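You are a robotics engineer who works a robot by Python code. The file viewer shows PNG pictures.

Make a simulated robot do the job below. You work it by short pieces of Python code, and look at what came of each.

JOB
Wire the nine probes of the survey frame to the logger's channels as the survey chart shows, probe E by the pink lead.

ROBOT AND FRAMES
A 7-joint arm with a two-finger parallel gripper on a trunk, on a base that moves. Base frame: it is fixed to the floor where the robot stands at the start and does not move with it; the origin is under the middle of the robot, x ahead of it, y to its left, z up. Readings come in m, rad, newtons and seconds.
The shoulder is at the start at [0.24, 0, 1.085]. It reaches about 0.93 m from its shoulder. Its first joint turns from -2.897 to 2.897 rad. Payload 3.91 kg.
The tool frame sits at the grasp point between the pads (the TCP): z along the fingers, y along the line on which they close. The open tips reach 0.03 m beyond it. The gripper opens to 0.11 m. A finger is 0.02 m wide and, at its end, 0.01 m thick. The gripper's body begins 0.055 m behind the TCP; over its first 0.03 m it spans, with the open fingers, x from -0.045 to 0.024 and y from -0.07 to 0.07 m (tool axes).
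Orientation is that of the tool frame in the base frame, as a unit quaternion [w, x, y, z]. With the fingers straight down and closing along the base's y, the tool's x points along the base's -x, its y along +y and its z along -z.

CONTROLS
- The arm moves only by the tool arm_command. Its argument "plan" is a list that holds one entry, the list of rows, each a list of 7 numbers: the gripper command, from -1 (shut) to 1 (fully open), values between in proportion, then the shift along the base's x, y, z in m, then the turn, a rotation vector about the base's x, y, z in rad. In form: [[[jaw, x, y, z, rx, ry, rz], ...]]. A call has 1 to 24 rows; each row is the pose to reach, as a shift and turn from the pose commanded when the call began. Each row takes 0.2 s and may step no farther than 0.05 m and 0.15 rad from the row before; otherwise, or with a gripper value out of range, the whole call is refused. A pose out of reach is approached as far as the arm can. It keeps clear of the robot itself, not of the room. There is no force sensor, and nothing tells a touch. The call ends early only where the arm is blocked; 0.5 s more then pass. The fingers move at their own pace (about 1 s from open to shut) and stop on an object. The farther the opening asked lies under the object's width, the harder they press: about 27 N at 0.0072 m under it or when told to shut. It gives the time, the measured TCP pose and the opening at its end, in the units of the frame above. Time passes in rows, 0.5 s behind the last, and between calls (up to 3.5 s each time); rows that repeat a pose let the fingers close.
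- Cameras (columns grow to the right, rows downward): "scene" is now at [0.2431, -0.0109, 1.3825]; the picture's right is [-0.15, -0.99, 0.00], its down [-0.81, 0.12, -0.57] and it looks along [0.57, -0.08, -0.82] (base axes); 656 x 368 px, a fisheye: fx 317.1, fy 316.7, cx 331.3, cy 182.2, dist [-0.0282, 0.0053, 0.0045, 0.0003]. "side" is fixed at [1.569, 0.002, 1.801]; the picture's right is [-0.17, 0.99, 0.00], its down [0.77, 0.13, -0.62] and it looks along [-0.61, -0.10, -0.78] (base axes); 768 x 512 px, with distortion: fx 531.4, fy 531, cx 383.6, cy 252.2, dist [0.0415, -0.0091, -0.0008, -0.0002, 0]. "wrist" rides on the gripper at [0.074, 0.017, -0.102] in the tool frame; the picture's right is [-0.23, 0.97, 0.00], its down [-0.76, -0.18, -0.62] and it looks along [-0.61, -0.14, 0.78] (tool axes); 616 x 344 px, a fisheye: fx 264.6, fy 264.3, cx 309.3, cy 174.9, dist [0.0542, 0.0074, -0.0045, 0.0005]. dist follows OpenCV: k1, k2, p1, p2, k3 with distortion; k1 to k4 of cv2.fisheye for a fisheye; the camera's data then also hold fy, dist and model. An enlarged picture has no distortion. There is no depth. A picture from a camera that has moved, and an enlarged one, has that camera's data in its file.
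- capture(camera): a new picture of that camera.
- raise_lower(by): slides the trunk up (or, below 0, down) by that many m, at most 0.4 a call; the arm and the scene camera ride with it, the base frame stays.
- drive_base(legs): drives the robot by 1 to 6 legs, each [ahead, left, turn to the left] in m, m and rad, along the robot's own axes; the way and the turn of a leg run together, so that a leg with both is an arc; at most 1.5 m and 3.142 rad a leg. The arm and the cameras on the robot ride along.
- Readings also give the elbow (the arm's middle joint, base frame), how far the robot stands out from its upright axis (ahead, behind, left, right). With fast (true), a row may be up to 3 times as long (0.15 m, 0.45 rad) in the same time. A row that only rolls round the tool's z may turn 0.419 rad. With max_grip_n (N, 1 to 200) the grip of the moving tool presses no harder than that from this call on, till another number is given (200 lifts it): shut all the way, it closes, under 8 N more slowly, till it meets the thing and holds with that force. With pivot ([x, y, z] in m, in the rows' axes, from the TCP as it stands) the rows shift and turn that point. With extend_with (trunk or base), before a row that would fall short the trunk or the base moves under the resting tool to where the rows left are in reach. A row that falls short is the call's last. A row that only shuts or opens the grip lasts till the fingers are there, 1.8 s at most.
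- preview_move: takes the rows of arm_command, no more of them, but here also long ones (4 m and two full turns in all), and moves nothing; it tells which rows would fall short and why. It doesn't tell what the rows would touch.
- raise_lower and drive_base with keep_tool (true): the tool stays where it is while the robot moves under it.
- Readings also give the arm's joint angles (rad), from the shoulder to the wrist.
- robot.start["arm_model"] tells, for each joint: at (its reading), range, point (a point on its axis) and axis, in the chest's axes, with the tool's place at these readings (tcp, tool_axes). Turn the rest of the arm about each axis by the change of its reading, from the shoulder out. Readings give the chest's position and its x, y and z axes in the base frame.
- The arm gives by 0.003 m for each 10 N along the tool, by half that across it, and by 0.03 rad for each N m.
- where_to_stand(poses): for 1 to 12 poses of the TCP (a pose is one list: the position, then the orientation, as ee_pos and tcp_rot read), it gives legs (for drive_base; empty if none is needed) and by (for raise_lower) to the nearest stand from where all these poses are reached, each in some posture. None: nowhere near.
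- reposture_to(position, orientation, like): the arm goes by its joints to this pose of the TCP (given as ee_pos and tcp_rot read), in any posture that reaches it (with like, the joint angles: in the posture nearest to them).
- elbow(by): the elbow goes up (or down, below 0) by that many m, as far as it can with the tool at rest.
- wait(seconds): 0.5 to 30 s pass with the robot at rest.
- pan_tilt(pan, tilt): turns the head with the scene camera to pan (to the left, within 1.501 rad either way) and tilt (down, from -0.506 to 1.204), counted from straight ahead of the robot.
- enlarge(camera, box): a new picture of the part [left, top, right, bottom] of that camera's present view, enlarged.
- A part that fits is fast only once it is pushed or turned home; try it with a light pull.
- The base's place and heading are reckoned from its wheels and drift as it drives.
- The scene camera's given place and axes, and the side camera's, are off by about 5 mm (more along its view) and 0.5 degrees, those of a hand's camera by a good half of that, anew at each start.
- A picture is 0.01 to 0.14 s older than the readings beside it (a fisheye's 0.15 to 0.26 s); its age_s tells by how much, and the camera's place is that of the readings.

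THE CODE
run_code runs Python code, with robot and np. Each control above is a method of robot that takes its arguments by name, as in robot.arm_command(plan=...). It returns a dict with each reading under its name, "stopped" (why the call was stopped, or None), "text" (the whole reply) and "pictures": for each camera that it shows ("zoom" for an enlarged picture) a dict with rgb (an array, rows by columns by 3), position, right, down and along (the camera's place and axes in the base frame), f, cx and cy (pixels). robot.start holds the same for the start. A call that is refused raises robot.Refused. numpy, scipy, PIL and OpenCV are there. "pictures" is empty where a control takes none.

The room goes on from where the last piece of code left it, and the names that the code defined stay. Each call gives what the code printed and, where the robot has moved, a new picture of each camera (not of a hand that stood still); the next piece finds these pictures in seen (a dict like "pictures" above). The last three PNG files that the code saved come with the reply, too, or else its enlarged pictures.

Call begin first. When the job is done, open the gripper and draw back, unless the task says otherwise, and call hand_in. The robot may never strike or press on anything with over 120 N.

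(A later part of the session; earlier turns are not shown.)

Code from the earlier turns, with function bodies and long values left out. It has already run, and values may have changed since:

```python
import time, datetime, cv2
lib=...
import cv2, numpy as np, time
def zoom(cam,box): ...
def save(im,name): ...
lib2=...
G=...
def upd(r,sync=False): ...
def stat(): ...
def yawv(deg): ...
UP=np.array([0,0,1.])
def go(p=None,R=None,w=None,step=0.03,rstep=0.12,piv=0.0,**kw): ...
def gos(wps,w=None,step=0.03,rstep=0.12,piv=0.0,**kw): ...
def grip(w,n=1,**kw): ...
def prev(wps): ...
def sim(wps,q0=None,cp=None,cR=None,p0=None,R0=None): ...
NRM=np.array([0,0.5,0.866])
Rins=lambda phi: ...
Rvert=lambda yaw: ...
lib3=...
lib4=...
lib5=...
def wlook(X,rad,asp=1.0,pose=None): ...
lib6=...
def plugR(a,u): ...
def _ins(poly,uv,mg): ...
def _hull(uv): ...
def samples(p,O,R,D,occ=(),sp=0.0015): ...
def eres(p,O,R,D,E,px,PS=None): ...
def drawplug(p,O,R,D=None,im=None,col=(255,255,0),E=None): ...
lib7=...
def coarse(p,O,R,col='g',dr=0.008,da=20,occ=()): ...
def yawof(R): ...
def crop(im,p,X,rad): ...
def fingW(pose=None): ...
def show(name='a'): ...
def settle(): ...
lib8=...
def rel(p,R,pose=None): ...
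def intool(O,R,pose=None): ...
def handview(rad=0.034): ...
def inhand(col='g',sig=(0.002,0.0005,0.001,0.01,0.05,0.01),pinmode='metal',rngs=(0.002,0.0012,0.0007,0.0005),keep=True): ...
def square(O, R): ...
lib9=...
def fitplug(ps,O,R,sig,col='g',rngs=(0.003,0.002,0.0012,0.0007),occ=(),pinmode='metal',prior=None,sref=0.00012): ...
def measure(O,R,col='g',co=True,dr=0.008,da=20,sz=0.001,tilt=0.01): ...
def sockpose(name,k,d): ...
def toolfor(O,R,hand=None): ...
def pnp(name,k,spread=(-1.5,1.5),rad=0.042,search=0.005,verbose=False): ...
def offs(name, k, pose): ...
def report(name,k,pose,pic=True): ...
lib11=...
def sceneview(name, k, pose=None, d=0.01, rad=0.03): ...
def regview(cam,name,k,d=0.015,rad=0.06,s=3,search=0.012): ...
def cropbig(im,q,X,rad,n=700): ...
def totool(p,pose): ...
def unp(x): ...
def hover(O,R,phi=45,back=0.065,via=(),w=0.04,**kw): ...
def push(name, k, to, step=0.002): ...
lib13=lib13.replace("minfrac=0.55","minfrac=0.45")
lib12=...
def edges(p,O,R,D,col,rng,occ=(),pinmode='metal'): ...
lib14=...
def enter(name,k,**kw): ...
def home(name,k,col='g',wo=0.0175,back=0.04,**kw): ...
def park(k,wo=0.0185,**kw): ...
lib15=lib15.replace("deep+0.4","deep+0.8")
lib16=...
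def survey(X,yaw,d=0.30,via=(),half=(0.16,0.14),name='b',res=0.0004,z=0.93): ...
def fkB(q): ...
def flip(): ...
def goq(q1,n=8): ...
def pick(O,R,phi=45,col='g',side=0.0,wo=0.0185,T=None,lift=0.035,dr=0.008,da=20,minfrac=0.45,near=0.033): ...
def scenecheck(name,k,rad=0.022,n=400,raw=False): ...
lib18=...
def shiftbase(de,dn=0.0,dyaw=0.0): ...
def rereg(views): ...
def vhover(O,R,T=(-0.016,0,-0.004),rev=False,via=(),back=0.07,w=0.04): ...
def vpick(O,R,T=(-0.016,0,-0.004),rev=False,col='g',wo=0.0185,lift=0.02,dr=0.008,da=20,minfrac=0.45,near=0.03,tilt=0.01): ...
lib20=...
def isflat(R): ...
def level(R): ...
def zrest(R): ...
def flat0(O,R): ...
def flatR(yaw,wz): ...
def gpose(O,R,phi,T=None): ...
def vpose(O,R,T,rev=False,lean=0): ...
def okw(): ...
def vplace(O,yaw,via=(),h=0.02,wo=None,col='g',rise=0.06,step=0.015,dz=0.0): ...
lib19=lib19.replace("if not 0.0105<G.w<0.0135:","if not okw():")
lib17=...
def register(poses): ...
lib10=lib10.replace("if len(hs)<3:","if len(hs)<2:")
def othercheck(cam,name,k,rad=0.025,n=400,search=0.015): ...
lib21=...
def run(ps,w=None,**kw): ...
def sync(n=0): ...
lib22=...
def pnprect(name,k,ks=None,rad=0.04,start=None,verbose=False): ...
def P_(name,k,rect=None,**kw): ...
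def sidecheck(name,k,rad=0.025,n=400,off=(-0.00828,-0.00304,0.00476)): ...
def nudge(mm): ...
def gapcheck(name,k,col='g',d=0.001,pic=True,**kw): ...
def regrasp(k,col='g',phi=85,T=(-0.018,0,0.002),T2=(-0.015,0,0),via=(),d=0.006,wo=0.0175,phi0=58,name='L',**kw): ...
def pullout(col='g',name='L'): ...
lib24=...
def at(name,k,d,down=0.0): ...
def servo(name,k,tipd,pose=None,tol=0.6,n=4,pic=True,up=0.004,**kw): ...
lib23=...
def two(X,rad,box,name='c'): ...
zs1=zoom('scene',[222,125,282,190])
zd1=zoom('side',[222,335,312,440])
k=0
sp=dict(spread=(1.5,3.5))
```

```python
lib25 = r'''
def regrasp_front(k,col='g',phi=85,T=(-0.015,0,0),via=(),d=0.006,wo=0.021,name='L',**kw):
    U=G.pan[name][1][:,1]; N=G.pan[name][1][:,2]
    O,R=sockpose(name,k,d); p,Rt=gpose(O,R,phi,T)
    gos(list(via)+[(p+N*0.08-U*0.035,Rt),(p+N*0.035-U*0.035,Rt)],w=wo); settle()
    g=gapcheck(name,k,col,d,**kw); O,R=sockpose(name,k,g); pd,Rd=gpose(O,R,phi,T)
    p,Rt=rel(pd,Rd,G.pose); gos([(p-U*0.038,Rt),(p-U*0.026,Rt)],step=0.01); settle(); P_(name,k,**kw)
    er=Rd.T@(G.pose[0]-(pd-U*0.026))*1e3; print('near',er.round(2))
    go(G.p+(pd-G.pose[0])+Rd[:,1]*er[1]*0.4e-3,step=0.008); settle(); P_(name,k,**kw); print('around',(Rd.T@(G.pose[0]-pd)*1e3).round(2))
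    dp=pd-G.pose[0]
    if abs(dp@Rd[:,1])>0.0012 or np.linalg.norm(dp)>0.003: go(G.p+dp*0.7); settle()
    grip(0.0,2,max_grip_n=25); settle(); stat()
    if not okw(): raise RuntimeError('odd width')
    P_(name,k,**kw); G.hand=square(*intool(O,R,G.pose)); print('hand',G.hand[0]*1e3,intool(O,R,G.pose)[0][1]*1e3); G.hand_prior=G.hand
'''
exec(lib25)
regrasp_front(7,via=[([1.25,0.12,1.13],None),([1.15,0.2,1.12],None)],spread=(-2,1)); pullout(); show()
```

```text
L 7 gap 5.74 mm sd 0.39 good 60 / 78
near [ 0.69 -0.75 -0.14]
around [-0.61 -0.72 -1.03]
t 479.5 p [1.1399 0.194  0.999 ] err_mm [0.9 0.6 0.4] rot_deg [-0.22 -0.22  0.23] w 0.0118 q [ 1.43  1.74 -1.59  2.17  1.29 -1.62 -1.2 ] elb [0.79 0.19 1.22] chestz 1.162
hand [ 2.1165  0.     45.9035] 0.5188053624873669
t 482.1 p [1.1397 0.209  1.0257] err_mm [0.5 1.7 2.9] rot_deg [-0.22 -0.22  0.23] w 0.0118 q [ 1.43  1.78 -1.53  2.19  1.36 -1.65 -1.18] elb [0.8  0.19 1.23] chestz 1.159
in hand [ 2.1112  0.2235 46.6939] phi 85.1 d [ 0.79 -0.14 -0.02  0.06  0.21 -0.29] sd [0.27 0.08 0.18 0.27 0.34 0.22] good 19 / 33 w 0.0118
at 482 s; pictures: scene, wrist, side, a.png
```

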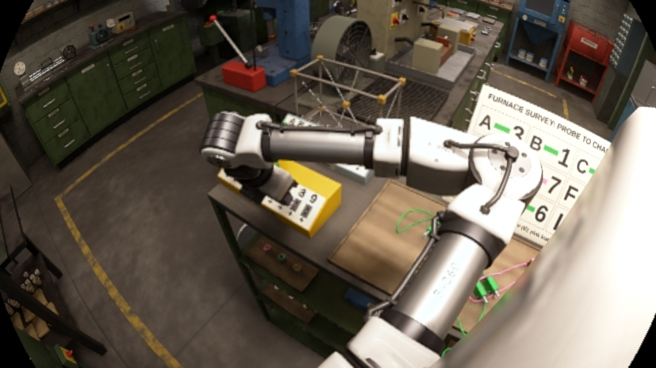

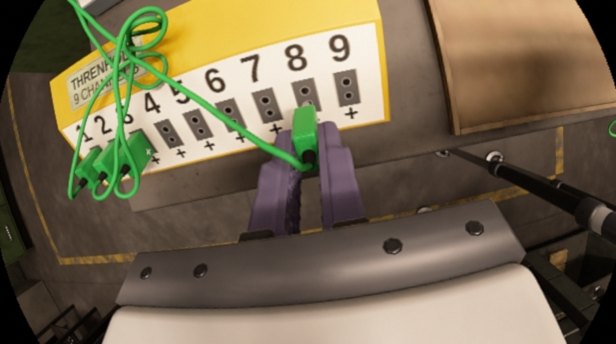

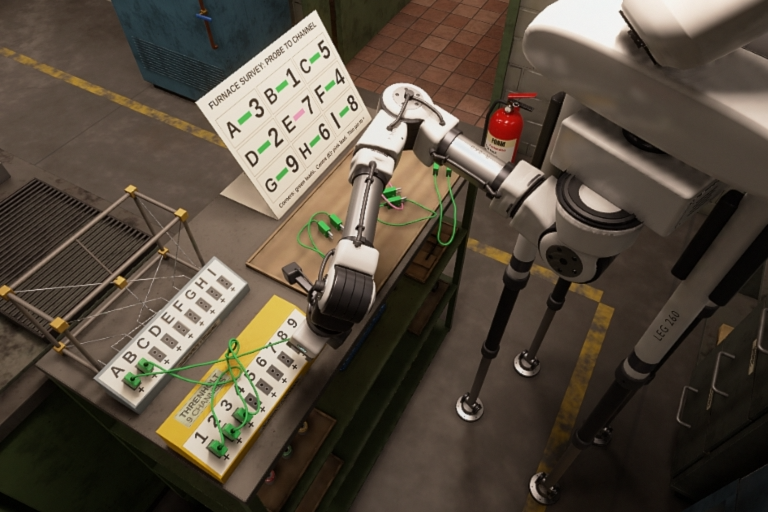

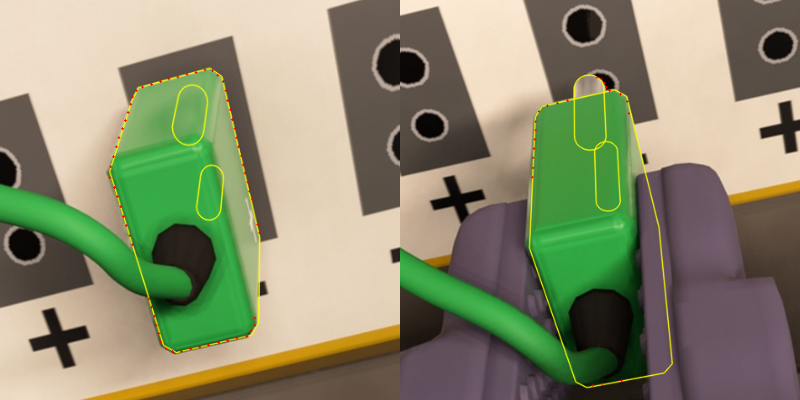

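```python
k=3; sp=dict(spread=(0,2.5))
gos([([1.15,0.18,1.07],None),([1.16,0.10,1.08],None),at('F',4.5,0.075),at('F',3.3,0.045),at('F',3,0.030)],step=0.012); settle(); stat()
P_('F',k,**sp); report('F',k,G.pose); show()
two([1.26,0.10,1.0],0.15,[130,290,330,490])
```

```text
t 488.7 p [1.242  0.0023 1.0224] err_mm [-0.8  0.5  1.6] rot_deg [-0.04 -0.25  0.08] w 0.0117 q [ 1.15  1.69 -1.6   1.35  1.27 -1.48 -1.74] elb [0.89 0.19 1.21] chestz 1.163
tip [-1.69  0.9  16.03] ang [0.  0.2 0. ] holes 9 rms 0.03 sd [0.17 0.14 0.2 ]
at 489 s; pictures: scene, wrist, side, a.png, c.png
```

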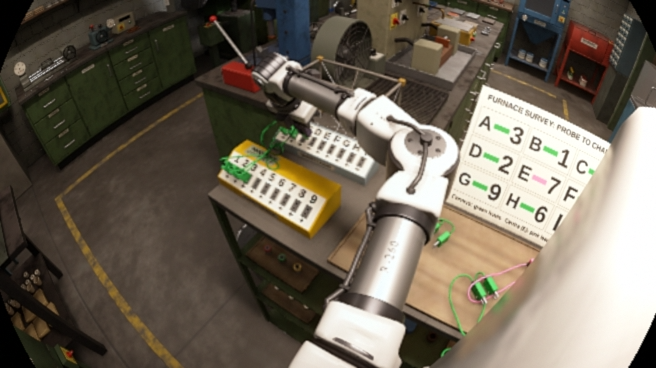

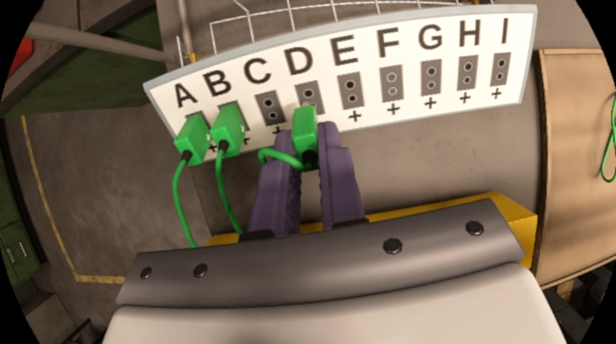

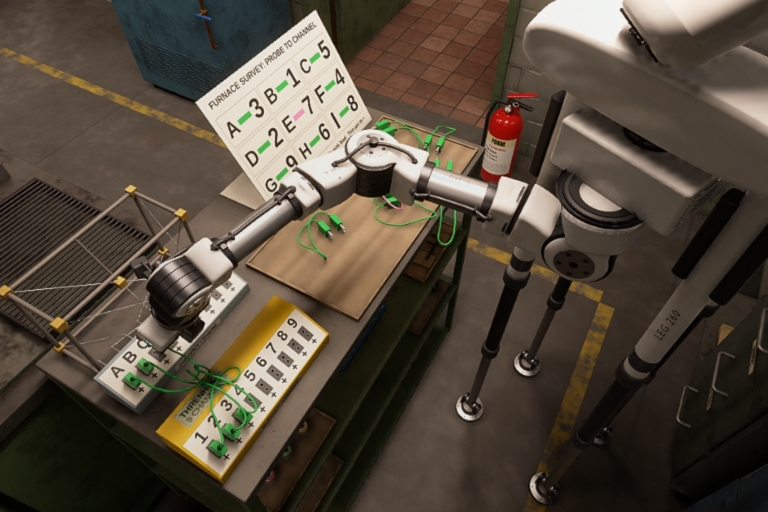

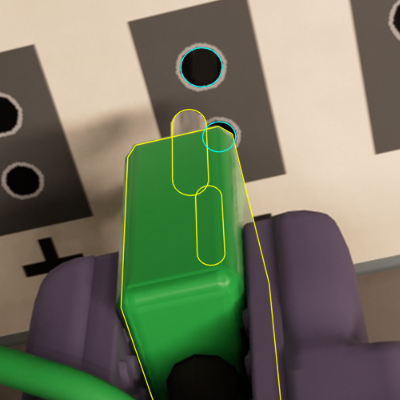

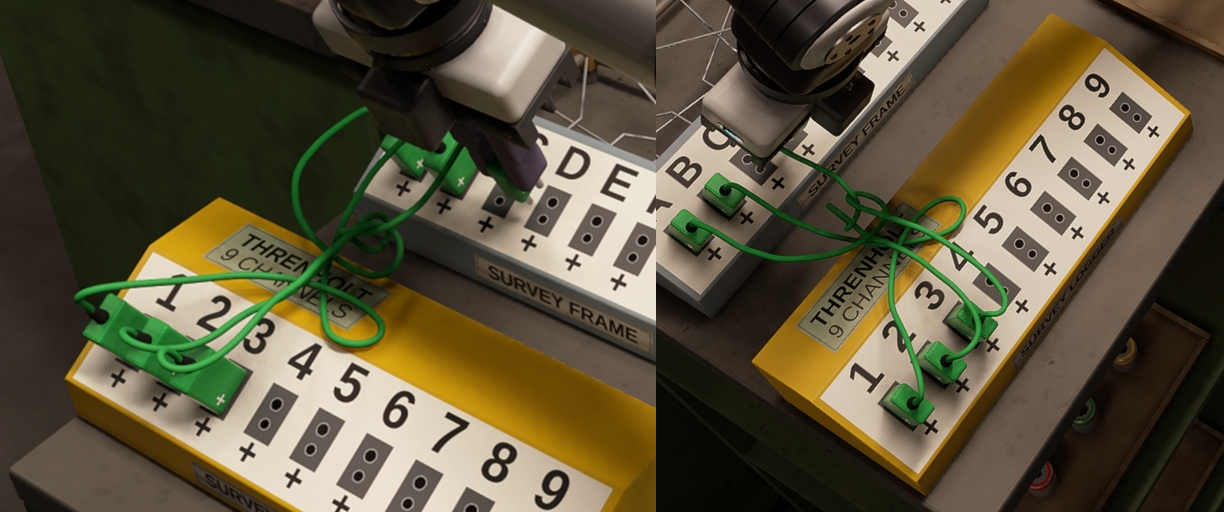

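```python
servo('F',k,0.003,G.pose,**sp); home('F',k,wo=0.0175,back=0.045,**sp); G.ims=G.ims[-3:]; show()
go(G.p+NRM*0.03+UP*0.04)
survey((0.80,0.10),-150,via=[([1.12,0.1,1.13],Rvert(-110))],half=(0.2,0.16),d=0.33,res=0.0005); stat()
two([1.24,0.10,1.0],0.17,[120,290,340,500])
open('lib_all.py','w').write('\n'.join([lib,lib2,lib3,lib4,lib5,lib6,lib7,lib8,lib9,lib10,lib11,lib12,lib13,lib14,lib15,lib16,lib17,lib18,lib19,lib20,lib21,lib22,lib23,lib24,lib25])); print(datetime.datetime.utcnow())
```

```text
tip [-0.16 -0.53  2.83] ang [ 0.   0.2 -0. ] holes 8 rms 0.03 sd [0.14 0.12 0.19]
tip [-0.16 -0.53  2.83] ang [ 0.   0.2 -0. ] holes 8 rms 0.03 sd [0.14 0.12 0.19]
cmd 5.5 tip [ 0.05 -0.39 -4.72] ang [ 0.2  0.  -0.1] holes 8 rms 0.02 sd [0.13 0.1  0.18]
cmd 19.5 tip [  0.07  -0.47 -14.61] ang [ 0.   0.  -0.1] holes 6 rms 0.01 sd [0.25 0.1  0.41]
cmd 21.5 tip [  0.09  -0.61 -15.85] ang [ 0.1 -0.  -0. ] holes 6 rms 0.02 sd [0.25 0.1  0.41]
t 495.4 p [ 1.2418 -0.0129  0.9944] err_mm [0.3 3.4 6.2] rot_deg [-0.15 -0.07 -0.13] w 0.0117 q [ 1.13  1.66 -1.64  1.3   1.24 -1.43 -1.75] elb [0.9  0.19 1.19] chestz 1.161
pull tip [  0.08  -0.47 -15.67] ang [ 0.1  0.  -0. ] holes 8 rms 0.02 sd [0.11 0.08 0.17]
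F 3 gap -1.86 mm sd 0.31 good 33 / 68
STOPPED None clock: 504.7
ee_pos: [0.8659, -0.1895, 1.1445]
tcp_rot: [-0.053, -0.16, 0.986, -0.007]
width: 0.1101
joint angles: [2.042, 1.7, -1.143, 1.963, 1.768, -1.962, -1.089]
elbow: [0.6604, 0.0649, 1.2202]
out of reach, approached as far as the arm can: row 11 (row 11: the arm would meet the robot's body; short by 0.029 m and 0.07 rad)
joints allow a turn about the tool's z of: [0.0, -1.92]
trunk travel left (down, up): [-0.676, 0.006]
robot x, y, heading: [0.8013, 0.3839, -0.736]
stands out: [0.503, 0.34, 0.34, 0.453]
chest position: [0.9055, 0.2899, 1.1597]
chest axes: [[0.7427, -0.6697, -0.0002], [0.6697, 0.7427, 0.0001], [0.0001, -0.0002, 1.0]]
head pan, tilt: [-0.599, 0.78]
t 504.7 p [0.8785 0.1181 1.1445] err_mm [65.  -5.9 -0.8] rot_deg [ 1.21 -1.45  8.42] w 0.1101 q [ 2.04  1.7  -1.14  1.96  1.77 -1.96 -1.09] elb [0.6  0.29 1.22] chestz 1.16
Traceback (most recent call last):
  File "code83", line 4, in <module>
    survey((0.80,0.10),-150,via=[([1.12,0.1,1.13],Rvert(-110))],half=(0.2,0.16),d=0.33,res=0.0005); stat()
    ~~~~~~^^^^^^^^^^^^^^^^^^^^^^^^^^^^^^^^^^^^^^^^^^^^^^^^^^^^^^^^^^^^^^^^^^^^^^^^^^^^^^^^^^^^^^^^
RuntimeError: stopped
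at 505 s; pictures: scene, wrist, side, a.png
```

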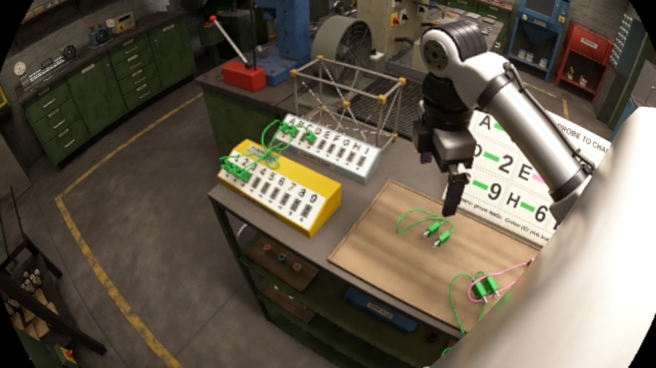

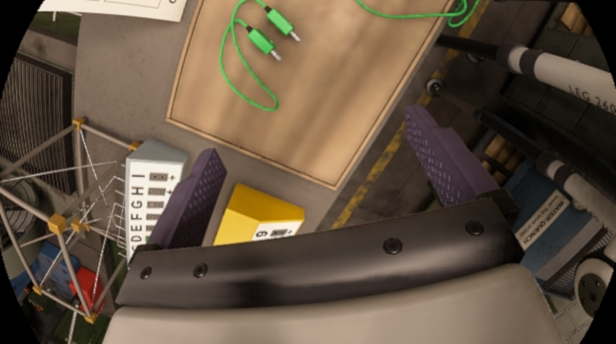

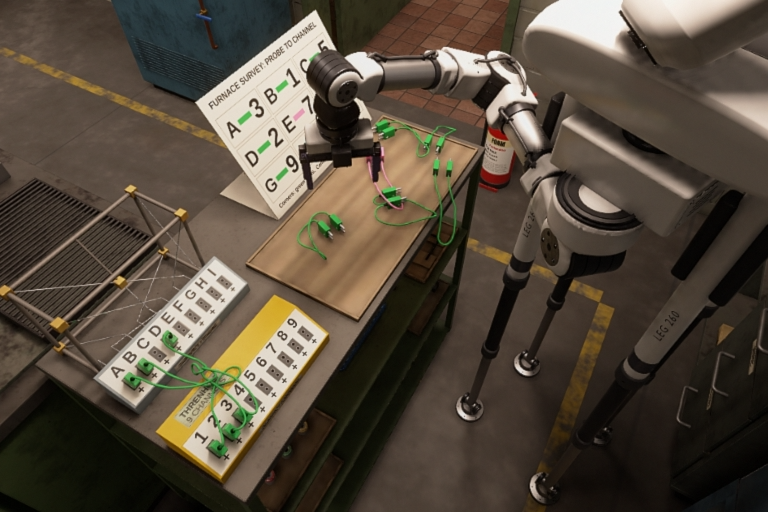

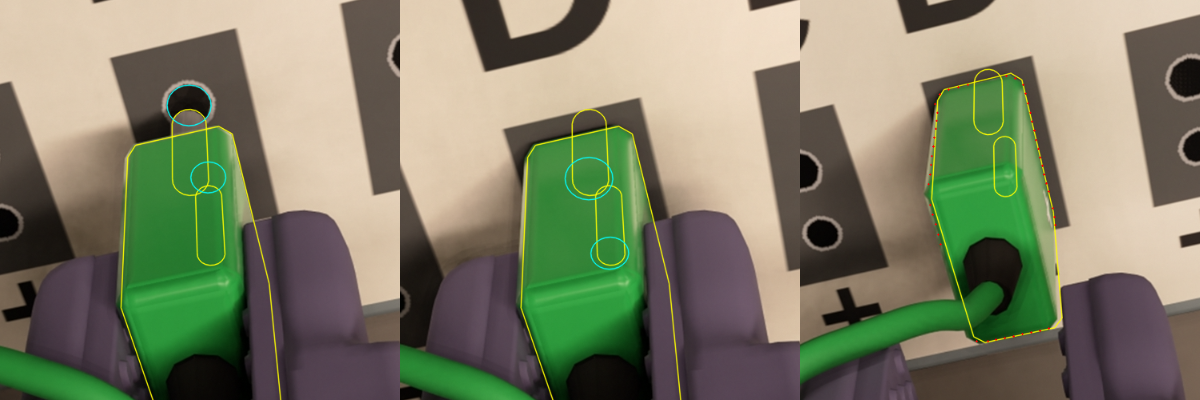

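```python
go([1.12,0.2,1.16],Rvert(-110)); sync(); shiftbase(0,0,-20)
r=robot.pan_tilt(pan=-0.35,tilt=0.8); upd(r)
d=register((([1.17,0.16,1.13],Rins(65),'L',5),([1.17,0.05,1.10],Rins(90),'F',5),([1.14,0.16,1.11],Rins(65),'L',6)))
go([1.235,0.005,1.075],Rins(78)); settle()
for kk in (0,1,3): gapcheck('F',kk,spread=(4.5-kk,7-kk))
go([1.10,0.12,1.16],Rvert(-110)); show()
two([1.24,0.08,1.0],0.15,[120,300,320,490])
open('lib_all.py','w').write('\n'.join([lib,lib2,lib3,lib4,lib5,lib6,lib7,lib8,lib9,lib10,lib11,lib12,lib13,lib14,lib15,lib16,lib17,lib18,lib19,lib20,lib21,lib22,lib23,lib24,lib25]))
```

```text
drove None [-0.0242 -0.0416  0.0009] base [0.6231 0.6382 0.    ] -42.22321655120741
t 508.8 p [0.9413 0.0556 1.1578] err_mm [-1.9  1.1 -1.6] rot_deg [-0.05 -0.06  0.07] w 0.1101 q [ 1.52  1.92 -1.29  1.86  1.99 -1.73 -1.18] elb [0.61 0.19 1.3 ] chestz 1.162
12 [1.4468 1.976  0.5802] [0.0389 0.0177 0.2328] [-1.209  0.212 -1.1  ]
12 [2.0287 2.5171 0.6921] [0.0379 0.091  0.2548] [-0.3478 -0.0426 -0.1   ]
12 [ 0.7262  1.4016 -0.3838] [0.0446 0.01   0.2078] [ 0.4693 -0.6251 -0.6   ]
rereg [1.4006 1.9649 0.2962] 0.23179464149615558
F 0 gap -0.10 mm sd 0.19 good 60 / 86
F 1 gap -0.26 mm sd 0.21 good 60 / 82
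F 3 gap -1.07 mm sd 0.27 good 61 / 80
at 521 s; pictures: scene, wrist, side, a.png, c.png
```

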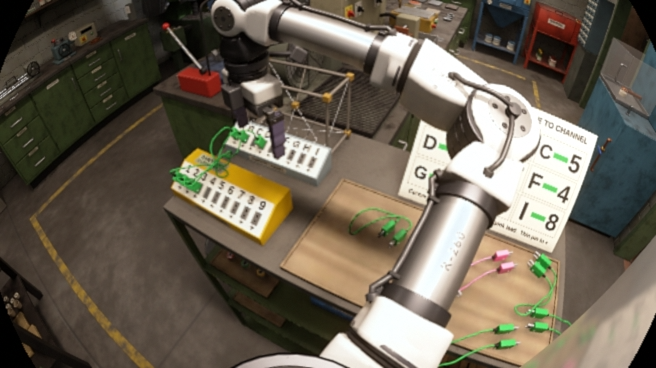

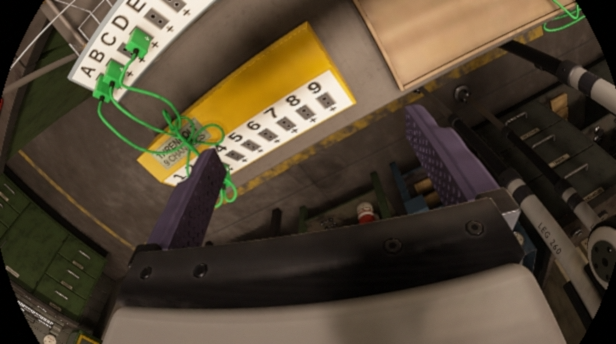

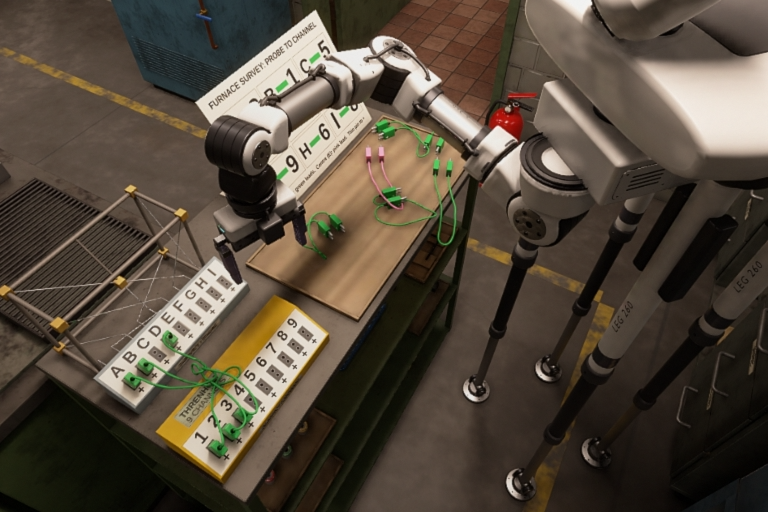

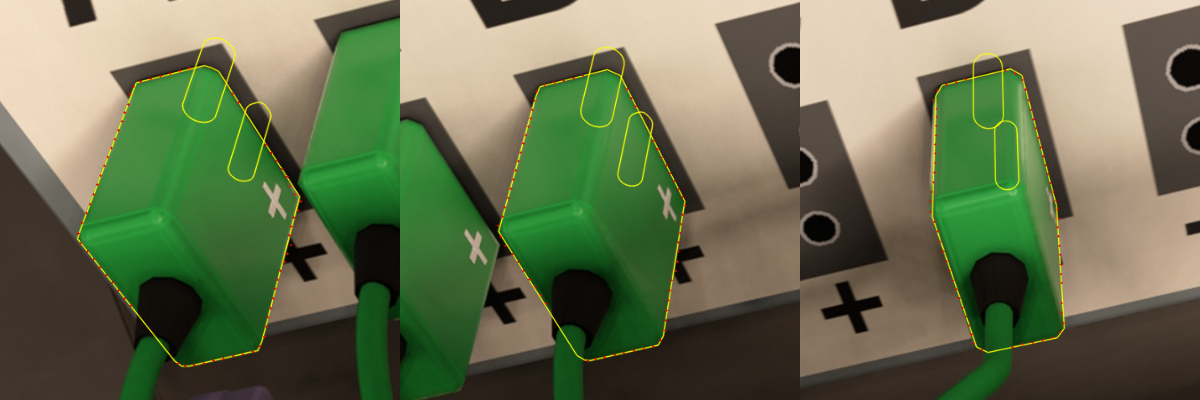

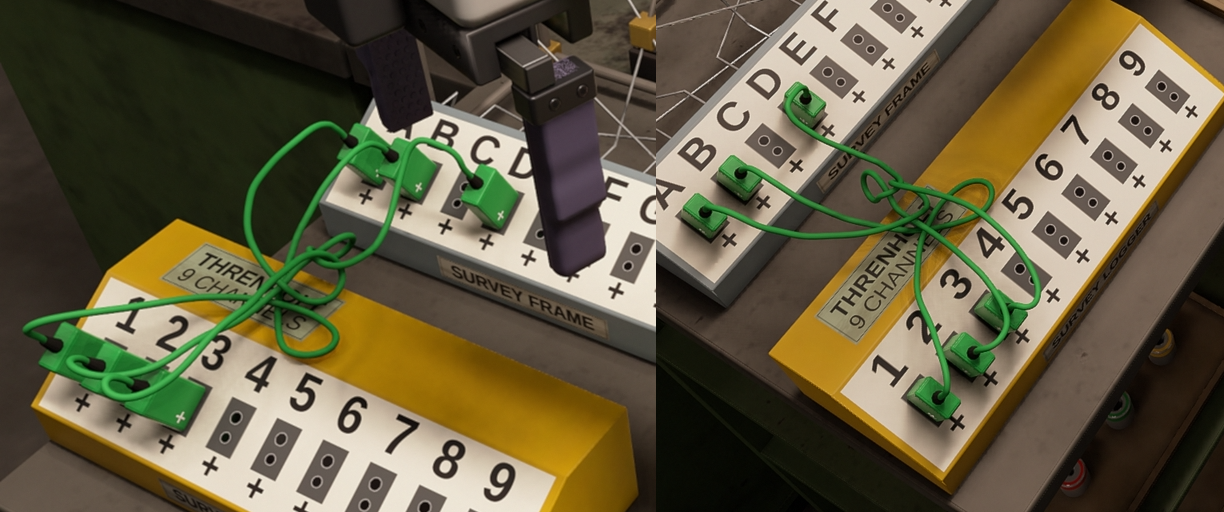

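```python
def rest(e_,n_,yaw): R=plugR(yawv(yaw),UP); return np.array([e_,n_,zrest(R)]),R
O,R=rest(0.838,0.069,72)
vhover(O,R,via=[([1.0,0.12,1.12],Rvert(180)),([0.9,0.1,1.08],Rvert(100))]); stat()
vpick(O,R,T=(-0.016,-0.0005,-0.004),lift=0.03)
P2b=vplace((0.835,0.17),110,h=0.02,via=[(0.825,0.10,0.03,85)]); G.ims=G.ims[-2:]
show(); save(wlook([0.88,0.10,0.92],0.1),'b')
```

```text
t 527.9 p [0.8312 0.0551 1.0221] err_mm [-1.9  1.3 -0.2] rot_deg [ 0.24 -0.08  0.31] w 0.0406 q [ 1.82  1.85 -1.55  2.08  1.83 -1.46  1.39] elb [0.53 0.25 1.26] chestz 1.159
plug [0.8383 0.0699 0.9255] yaw 69.6 coarse 0.75 good 73 / 80 tilt [0.1 0.1]
plug [0.8381 0.0697 0.9256] yaw 69.8 coarse 0.79 good 58 / 74 tilt [-0.1  0.1]
t 532.8 p [0.8351 0.0551 0.9528] err_mm [ 2.2  2.2 -0.2] rot_deg [ 0.14 -0.14 -0.1 ] w 0.0185 q [ 1.79  1.77 -1.7   2.09  1.69 -1.36  1.47] elb [0.53 0.24 1.23] chestz 1.162
plug [0.8379 0.0696 0.9261] yaw 69.7 coarse 0.67 good 56 / 64 tilt [-0.7 -0.1]
before grip [16.004  -1.8327 26.6053]
plug [0.8427 0.1722 0.9263] yaw 94.4 coarse 0.13 good 10 / 70 tilt [-0.1 -0. ]
at 541 s; pictures: scene, wrist, side, a.png, b.png
```

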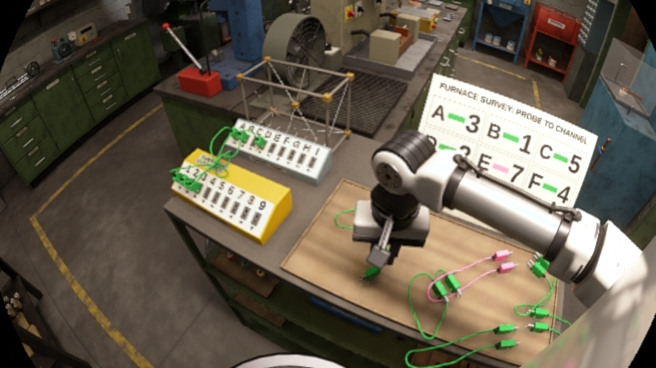

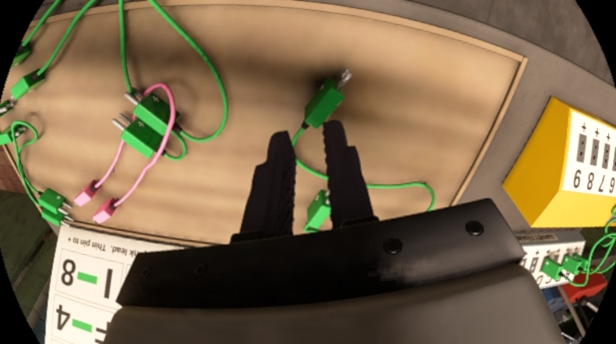

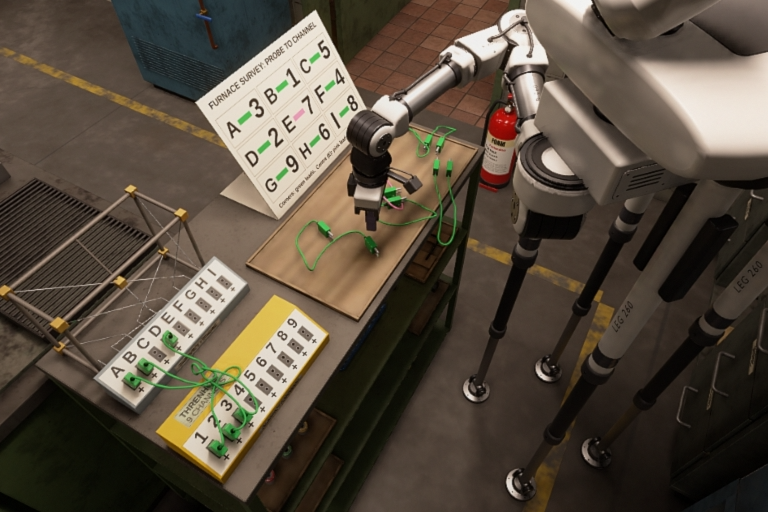

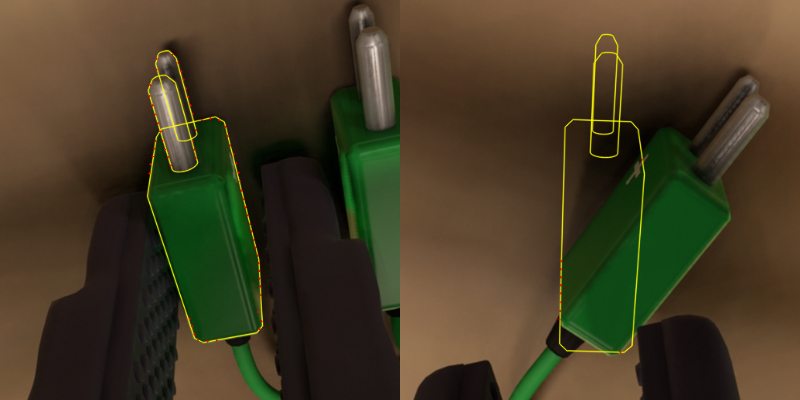

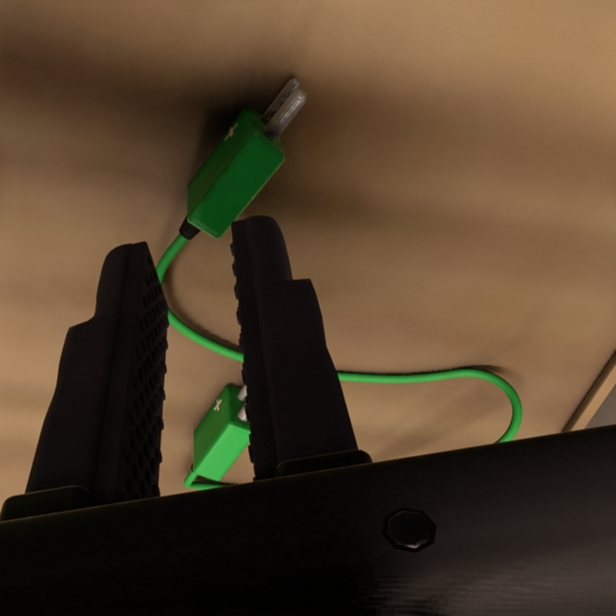

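```python
O,R,I=measure(*rest(0.860,0.168,58),dr=0.01,da=16,sz=0.0007); P2b=flat0(O,R)
O,R=rest(0.868,0.059,71)
vhover(O,R,via=[(G.p+UP*0.02,None)])
vpick(O,R,lift=0.025,dr=0.01,da=28); G.ims=G.ims[:2]
P2a=vplace((0.91,0.155),62,h=0.02,via=[(0.895,0.09,0.025,65)])
O,R,I=measure(*P2b,dr=0.01,da=24,sz=0.0007); P2b=flat0(O,R)
show()
```

```text
plug [0.8593 0.17   0.9258] yaw 61.0 coarse 0.70 good 64 / 77 tilt [ 0.5 -0.4]
plug [0.8672 0.0591 0.9256] yaw 70.9 coarse 0.82 good 70 / 86 tilt [0.1 0.2]
plug [0.8682 0.059  0.9259] yaw 71.2 coarse 0.73 good 53 / 71 tilt [-0.   0.3]
t 548.1 p [0.8647 0.0441 0.953 ] err_mm [ 1.4  0.9 -0.1] rot_deg [ 0.22 -0.02  0.16] w 0.0182 q [ 1.7   1.74 -1.69  2.05  1.68 -1.39  1.48] elb [0.55 0.22 1.22] chestz 1.16
plug [0.8681 0.0584 0.9265] yaw 70.7 coarse 0.62 good 42 / 54 tilt [-0.5 -0.1]
before grip [15.2734 -0.8862 26.8012]
plug [0.9093 0.1544 0.9263] yaw 62.2 coarse 0.74 good 57 / 81 tilt [-0.9 -0. ]
plug [0.8563 0.1713 0.9262] yaw 74.8 coarse 0.64 good 94 / 102 tilt [-0.6 -0.7]
at 556 s; pictures: scene, wrist, side, a.png
```

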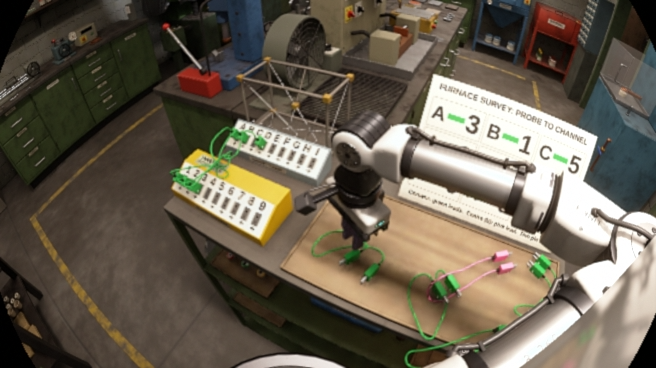

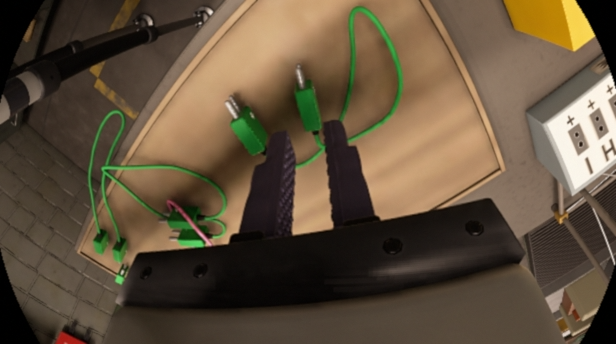

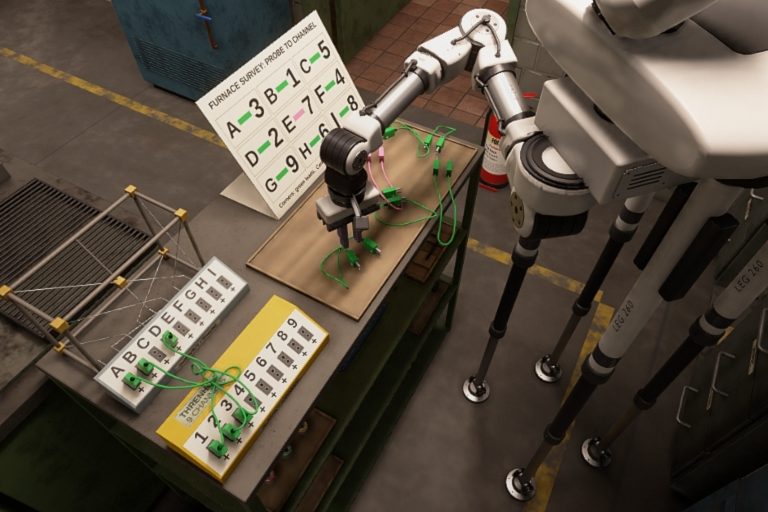

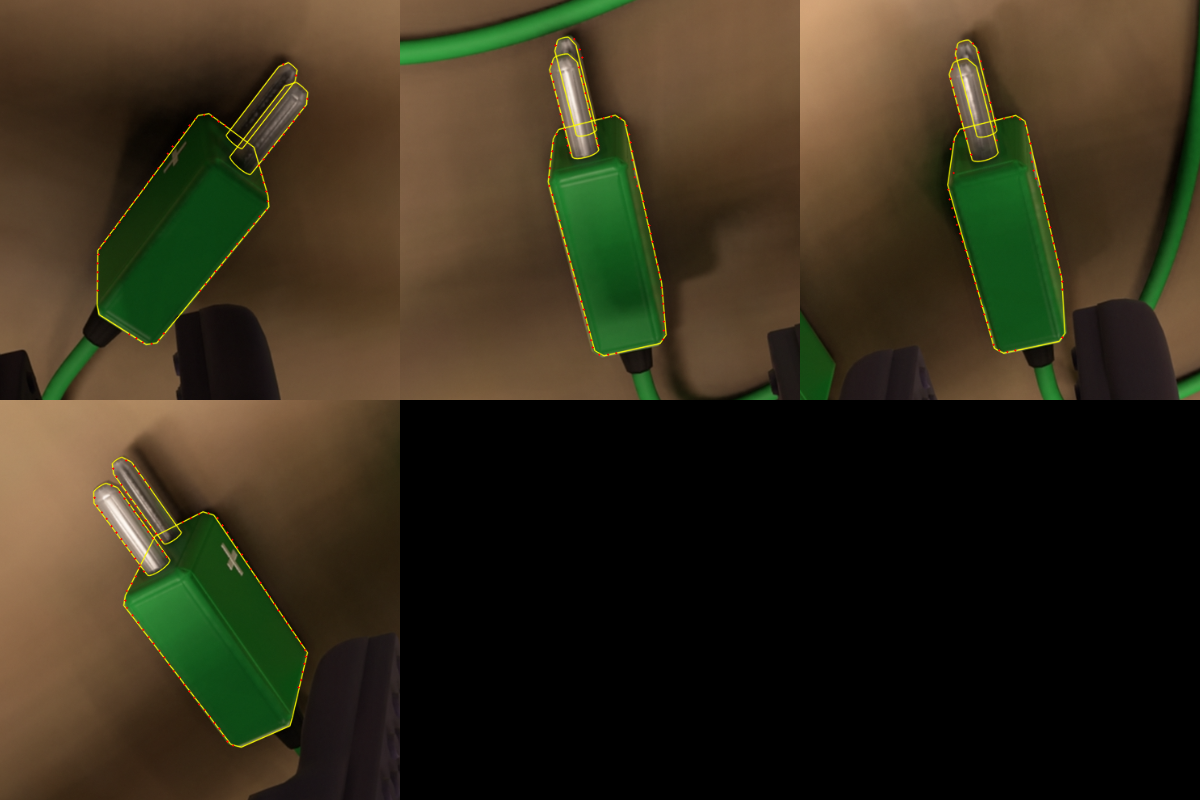

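```python
O,R=P2a; pg,Rg=gpose(O,R,45); H=pg-Rg[:,2]*0.065
print(prev([(H+[0,0,0.03],Rg),(H,Rg),(pg,Rg)])); sim([(H+[0,0,0.03],Rg),(H,Rg),(pg,Rg)])
hover(O,R,45); stat(); save(wlook([0.92,0.13,0.92],0.09),'b')
pick(O,R,45,dr=0.005,da=8); show()
```

```text
every row is in reach
[0.871 0.083 1.021] q [ 1.7   1.57 -1.56  1.73  2.35 -1.73  1.43] err 0.0 elb [0.55 0.21 1.16] wr [ 0.8  -0.05  1.17]
[0.871 0.083 0.991] q [ 1.7   1.53 -1.61  1.73  2.3  -1.7   1.4 ] err 0.0 elb [0.55 0.21 1.15] wr [ 0.8  -0.05  1.14]
[0.893 0.123 0.945] q [ 1.73  1.47 -1.68  1.87  2.22 -1.58  1.45] err 0.0 elb [0.54 0.22 1.12] wr [ 0.83 -0.01  1.09]
t 558.4 p [0.8736 0.083  0.9889] err_mm [ 2.1  0.4 -2.1] rot_deg [-0.26 -0.08  0.05] w 0.0401 q [ 1.69  1.55 -1.6   1.74  2.31 -1.7   1.4 ] elb [0.55 0.21 1.14] chestz 1.154
plug [0.9078 0.1546 0.9265] yaw 62.3 coarse 0.71 good 69 / 80 tilt [-0.4  0. ]
plug [0.9086 0.1552 0.9262] yaw 62.3 coarse 0.72 good 54 / 65 tilt [-0.1  0.1]
t 562.7 p [0.893  0.1236 0.9451] err_mm [ 1.2  0.3 -0.3] rot_deg [ 0.08  0.19 -0.04] w 0.0192 q [ 1.73  1.47 -1.68  1.87  2.23 -1.59  1.45] elb [0.54 0.22 1.12] chestz 1.156
plug [0.9106 0.1543 0.9261] yaw 61.9 coarse 0.65 good 45 / 50 tilt [ 0.2 -0.2]
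before grip [11.7039  1.8414 38.815 ]
in hand [11.3712 -0.1615 37.8252] phi 44.7 d [-0.94  0.13  0.35 -0.11 -0.39  0.1 ] sd [0.21 0.1  0.48 0.26 0.61 0.19] good 24 / 30 w 0.0122
at 565 s; pictures: scene, wrist, side, b.png, a.png
```

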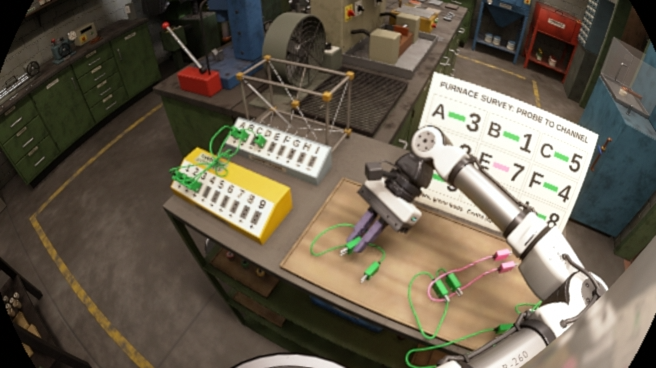

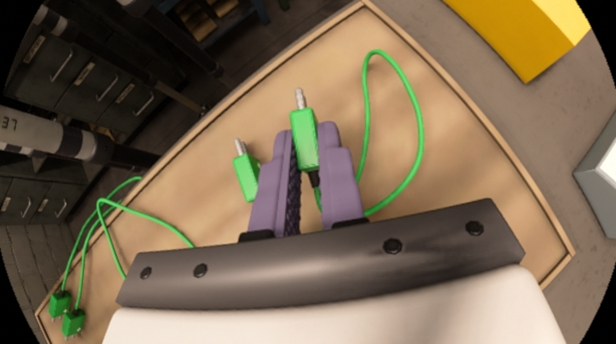

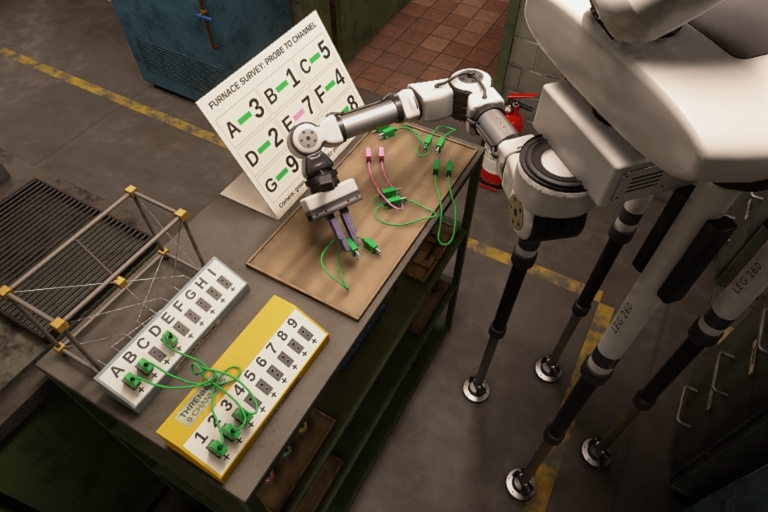

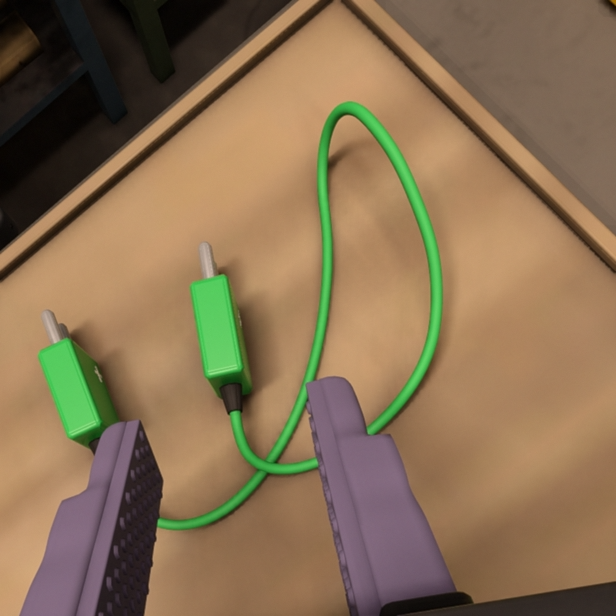

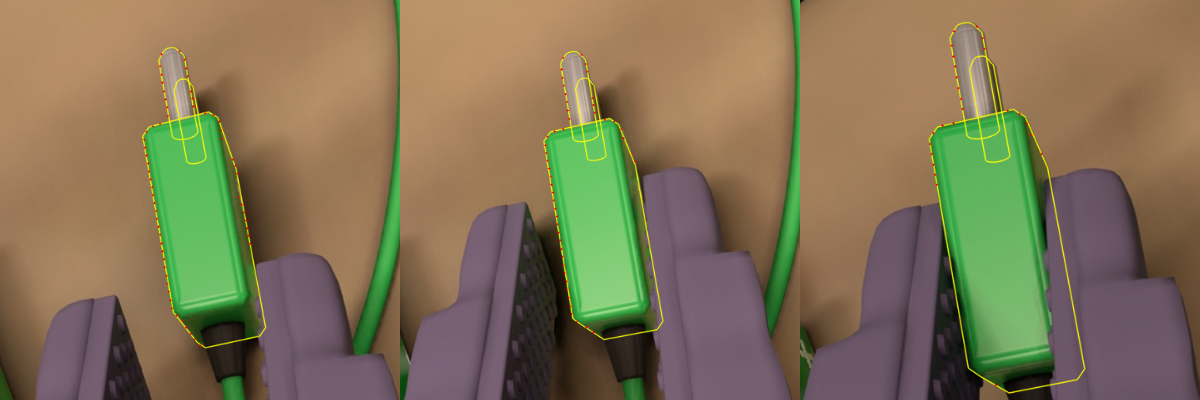

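```python
s=open('lib_all.py').read()
import re
def src(name):
    m=list(re.finditer(r'^def '+name+r'\(',s,re.M))
    if not m: print('no',name); return
    i=m[-1].start(); j=re.search(r'^\S',s[i+4:].split('\n',1)[1],re.M)
    first=s[i:].split('\n',1)[0]
    body=s[i:].split('\n',1)[1]
    print(first+'\n'+(body[:j.start()] if j else body).rstrip())
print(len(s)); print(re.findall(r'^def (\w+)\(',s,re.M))
for n in ['at','P_','servo','scenecheck','park','home','regrasp','pullout']: src(n)
```

```text
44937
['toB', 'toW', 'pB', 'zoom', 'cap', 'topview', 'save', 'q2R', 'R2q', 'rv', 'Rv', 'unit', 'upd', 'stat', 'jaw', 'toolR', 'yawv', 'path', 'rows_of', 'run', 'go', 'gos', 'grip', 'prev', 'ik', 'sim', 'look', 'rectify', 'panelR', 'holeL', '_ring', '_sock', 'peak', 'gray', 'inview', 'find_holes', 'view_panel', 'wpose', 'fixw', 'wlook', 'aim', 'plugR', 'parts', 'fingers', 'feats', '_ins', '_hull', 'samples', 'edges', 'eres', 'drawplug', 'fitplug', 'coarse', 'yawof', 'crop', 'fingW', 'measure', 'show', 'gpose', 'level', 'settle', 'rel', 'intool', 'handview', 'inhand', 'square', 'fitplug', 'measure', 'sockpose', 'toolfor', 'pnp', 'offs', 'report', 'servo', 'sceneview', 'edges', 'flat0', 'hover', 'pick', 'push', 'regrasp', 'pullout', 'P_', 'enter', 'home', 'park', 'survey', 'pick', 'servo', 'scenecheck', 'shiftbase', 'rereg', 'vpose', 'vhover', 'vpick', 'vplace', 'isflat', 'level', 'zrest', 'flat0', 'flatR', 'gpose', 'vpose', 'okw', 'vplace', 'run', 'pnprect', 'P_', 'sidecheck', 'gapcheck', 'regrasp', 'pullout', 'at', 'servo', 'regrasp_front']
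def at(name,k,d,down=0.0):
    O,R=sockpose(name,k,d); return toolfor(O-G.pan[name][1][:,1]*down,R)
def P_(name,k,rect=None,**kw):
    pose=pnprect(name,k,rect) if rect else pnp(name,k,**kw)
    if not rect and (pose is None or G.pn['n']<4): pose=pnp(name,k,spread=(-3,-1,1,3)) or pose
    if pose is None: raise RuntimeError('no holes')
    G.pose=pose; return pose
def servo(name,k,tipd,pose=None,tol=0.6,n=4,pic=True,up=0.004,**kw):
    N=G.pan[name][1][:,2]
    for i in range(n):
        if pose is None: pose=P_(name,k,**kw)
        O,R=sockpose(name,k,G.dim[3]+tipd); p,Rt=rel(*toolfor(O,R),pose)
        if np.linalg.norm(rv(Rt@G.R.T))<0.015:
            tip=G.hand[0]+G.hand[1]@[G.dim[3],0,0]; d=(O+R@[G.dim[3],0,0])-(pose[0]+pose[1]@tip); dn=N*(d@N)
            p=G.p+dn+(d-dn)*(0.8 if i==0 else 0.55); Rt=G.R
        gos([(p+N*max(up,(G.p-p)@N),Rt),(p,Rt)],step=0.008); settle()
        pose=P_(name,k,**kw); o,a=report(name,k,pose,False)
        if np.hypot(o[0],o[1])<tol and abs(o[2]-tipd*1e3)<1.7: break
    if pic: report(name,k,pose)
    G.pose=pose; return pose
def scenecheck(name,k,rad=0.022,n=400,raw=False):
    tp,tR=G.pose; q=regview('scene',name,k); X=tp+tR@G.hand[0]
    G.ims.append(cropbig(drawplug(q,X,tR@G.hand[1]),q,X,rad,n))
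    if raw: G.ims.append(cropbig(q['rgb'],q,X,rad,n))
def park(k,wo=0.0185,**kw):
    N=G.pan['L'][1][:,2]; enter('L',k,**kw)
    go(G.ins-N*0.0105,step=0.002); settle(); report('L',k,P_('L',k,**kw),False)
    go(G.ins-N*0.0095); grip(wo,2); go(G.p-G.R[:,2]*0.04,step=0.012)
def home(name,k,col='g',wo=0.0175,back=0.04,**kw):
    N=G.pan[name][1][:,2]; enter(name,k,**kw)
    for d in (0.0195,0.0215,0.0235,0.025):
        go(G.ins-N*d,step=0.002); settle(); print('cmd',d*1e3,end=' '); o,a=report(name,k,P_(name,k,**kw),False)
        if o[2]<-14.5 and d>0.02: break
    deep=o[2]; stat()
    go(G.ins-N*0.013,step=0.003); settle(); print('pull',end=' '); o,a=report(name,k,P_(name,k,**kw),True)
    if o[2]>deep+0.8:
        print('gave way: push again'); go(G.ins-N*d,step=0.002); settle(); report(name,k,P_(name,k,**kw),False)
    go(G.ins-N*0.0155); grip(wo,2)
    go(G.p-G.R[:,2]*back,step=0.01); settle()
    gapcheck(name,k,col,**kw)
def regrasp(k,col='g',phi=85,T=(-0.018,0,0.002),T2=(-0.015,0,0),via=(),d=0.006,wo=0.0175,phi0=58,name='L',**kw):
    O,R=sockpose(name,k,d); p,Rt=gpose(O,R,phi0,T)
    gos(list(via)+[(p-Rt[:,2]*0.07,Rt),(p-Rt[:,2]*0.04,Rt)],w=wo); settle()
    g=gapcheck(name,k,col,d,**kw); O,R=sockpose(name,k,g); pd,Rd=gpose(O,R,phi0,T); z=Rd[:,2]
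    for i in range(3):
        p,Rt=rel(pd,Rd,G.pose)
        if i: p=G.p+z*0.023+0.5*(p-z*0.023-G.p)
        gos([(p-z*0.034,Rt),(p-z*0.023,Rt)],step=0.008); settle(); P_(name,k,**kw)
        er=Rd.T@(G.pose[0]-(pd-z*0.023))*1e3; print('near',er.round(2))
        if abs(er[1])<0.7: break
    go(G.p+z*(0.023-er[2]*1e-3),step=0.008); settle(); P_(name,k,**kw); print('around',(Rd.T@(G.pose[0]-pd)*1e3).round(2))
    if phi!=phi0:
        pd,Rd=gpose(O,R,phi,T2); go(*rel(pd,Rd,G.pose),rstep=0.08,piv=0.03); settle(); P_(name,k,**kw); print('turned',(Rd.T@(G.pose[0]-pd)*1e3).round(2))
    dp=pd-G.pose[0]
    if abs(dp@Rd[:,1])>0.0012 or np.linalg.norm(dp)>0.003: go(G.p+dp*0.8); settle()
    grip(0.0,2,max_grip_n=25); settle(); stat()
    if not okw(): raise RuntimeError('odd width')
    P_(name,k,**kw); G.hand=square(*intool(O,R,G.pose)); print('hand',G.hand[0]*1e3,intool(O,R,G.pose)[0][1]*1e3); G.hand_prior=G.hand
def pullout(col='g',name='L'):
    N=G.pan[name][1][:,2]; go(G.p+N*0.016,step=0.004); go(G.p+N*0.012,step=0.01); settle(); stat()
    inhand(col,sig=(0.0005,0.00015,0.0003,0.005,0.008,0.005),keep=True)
at 565 s; pictures: none, as the robot has not moved
```

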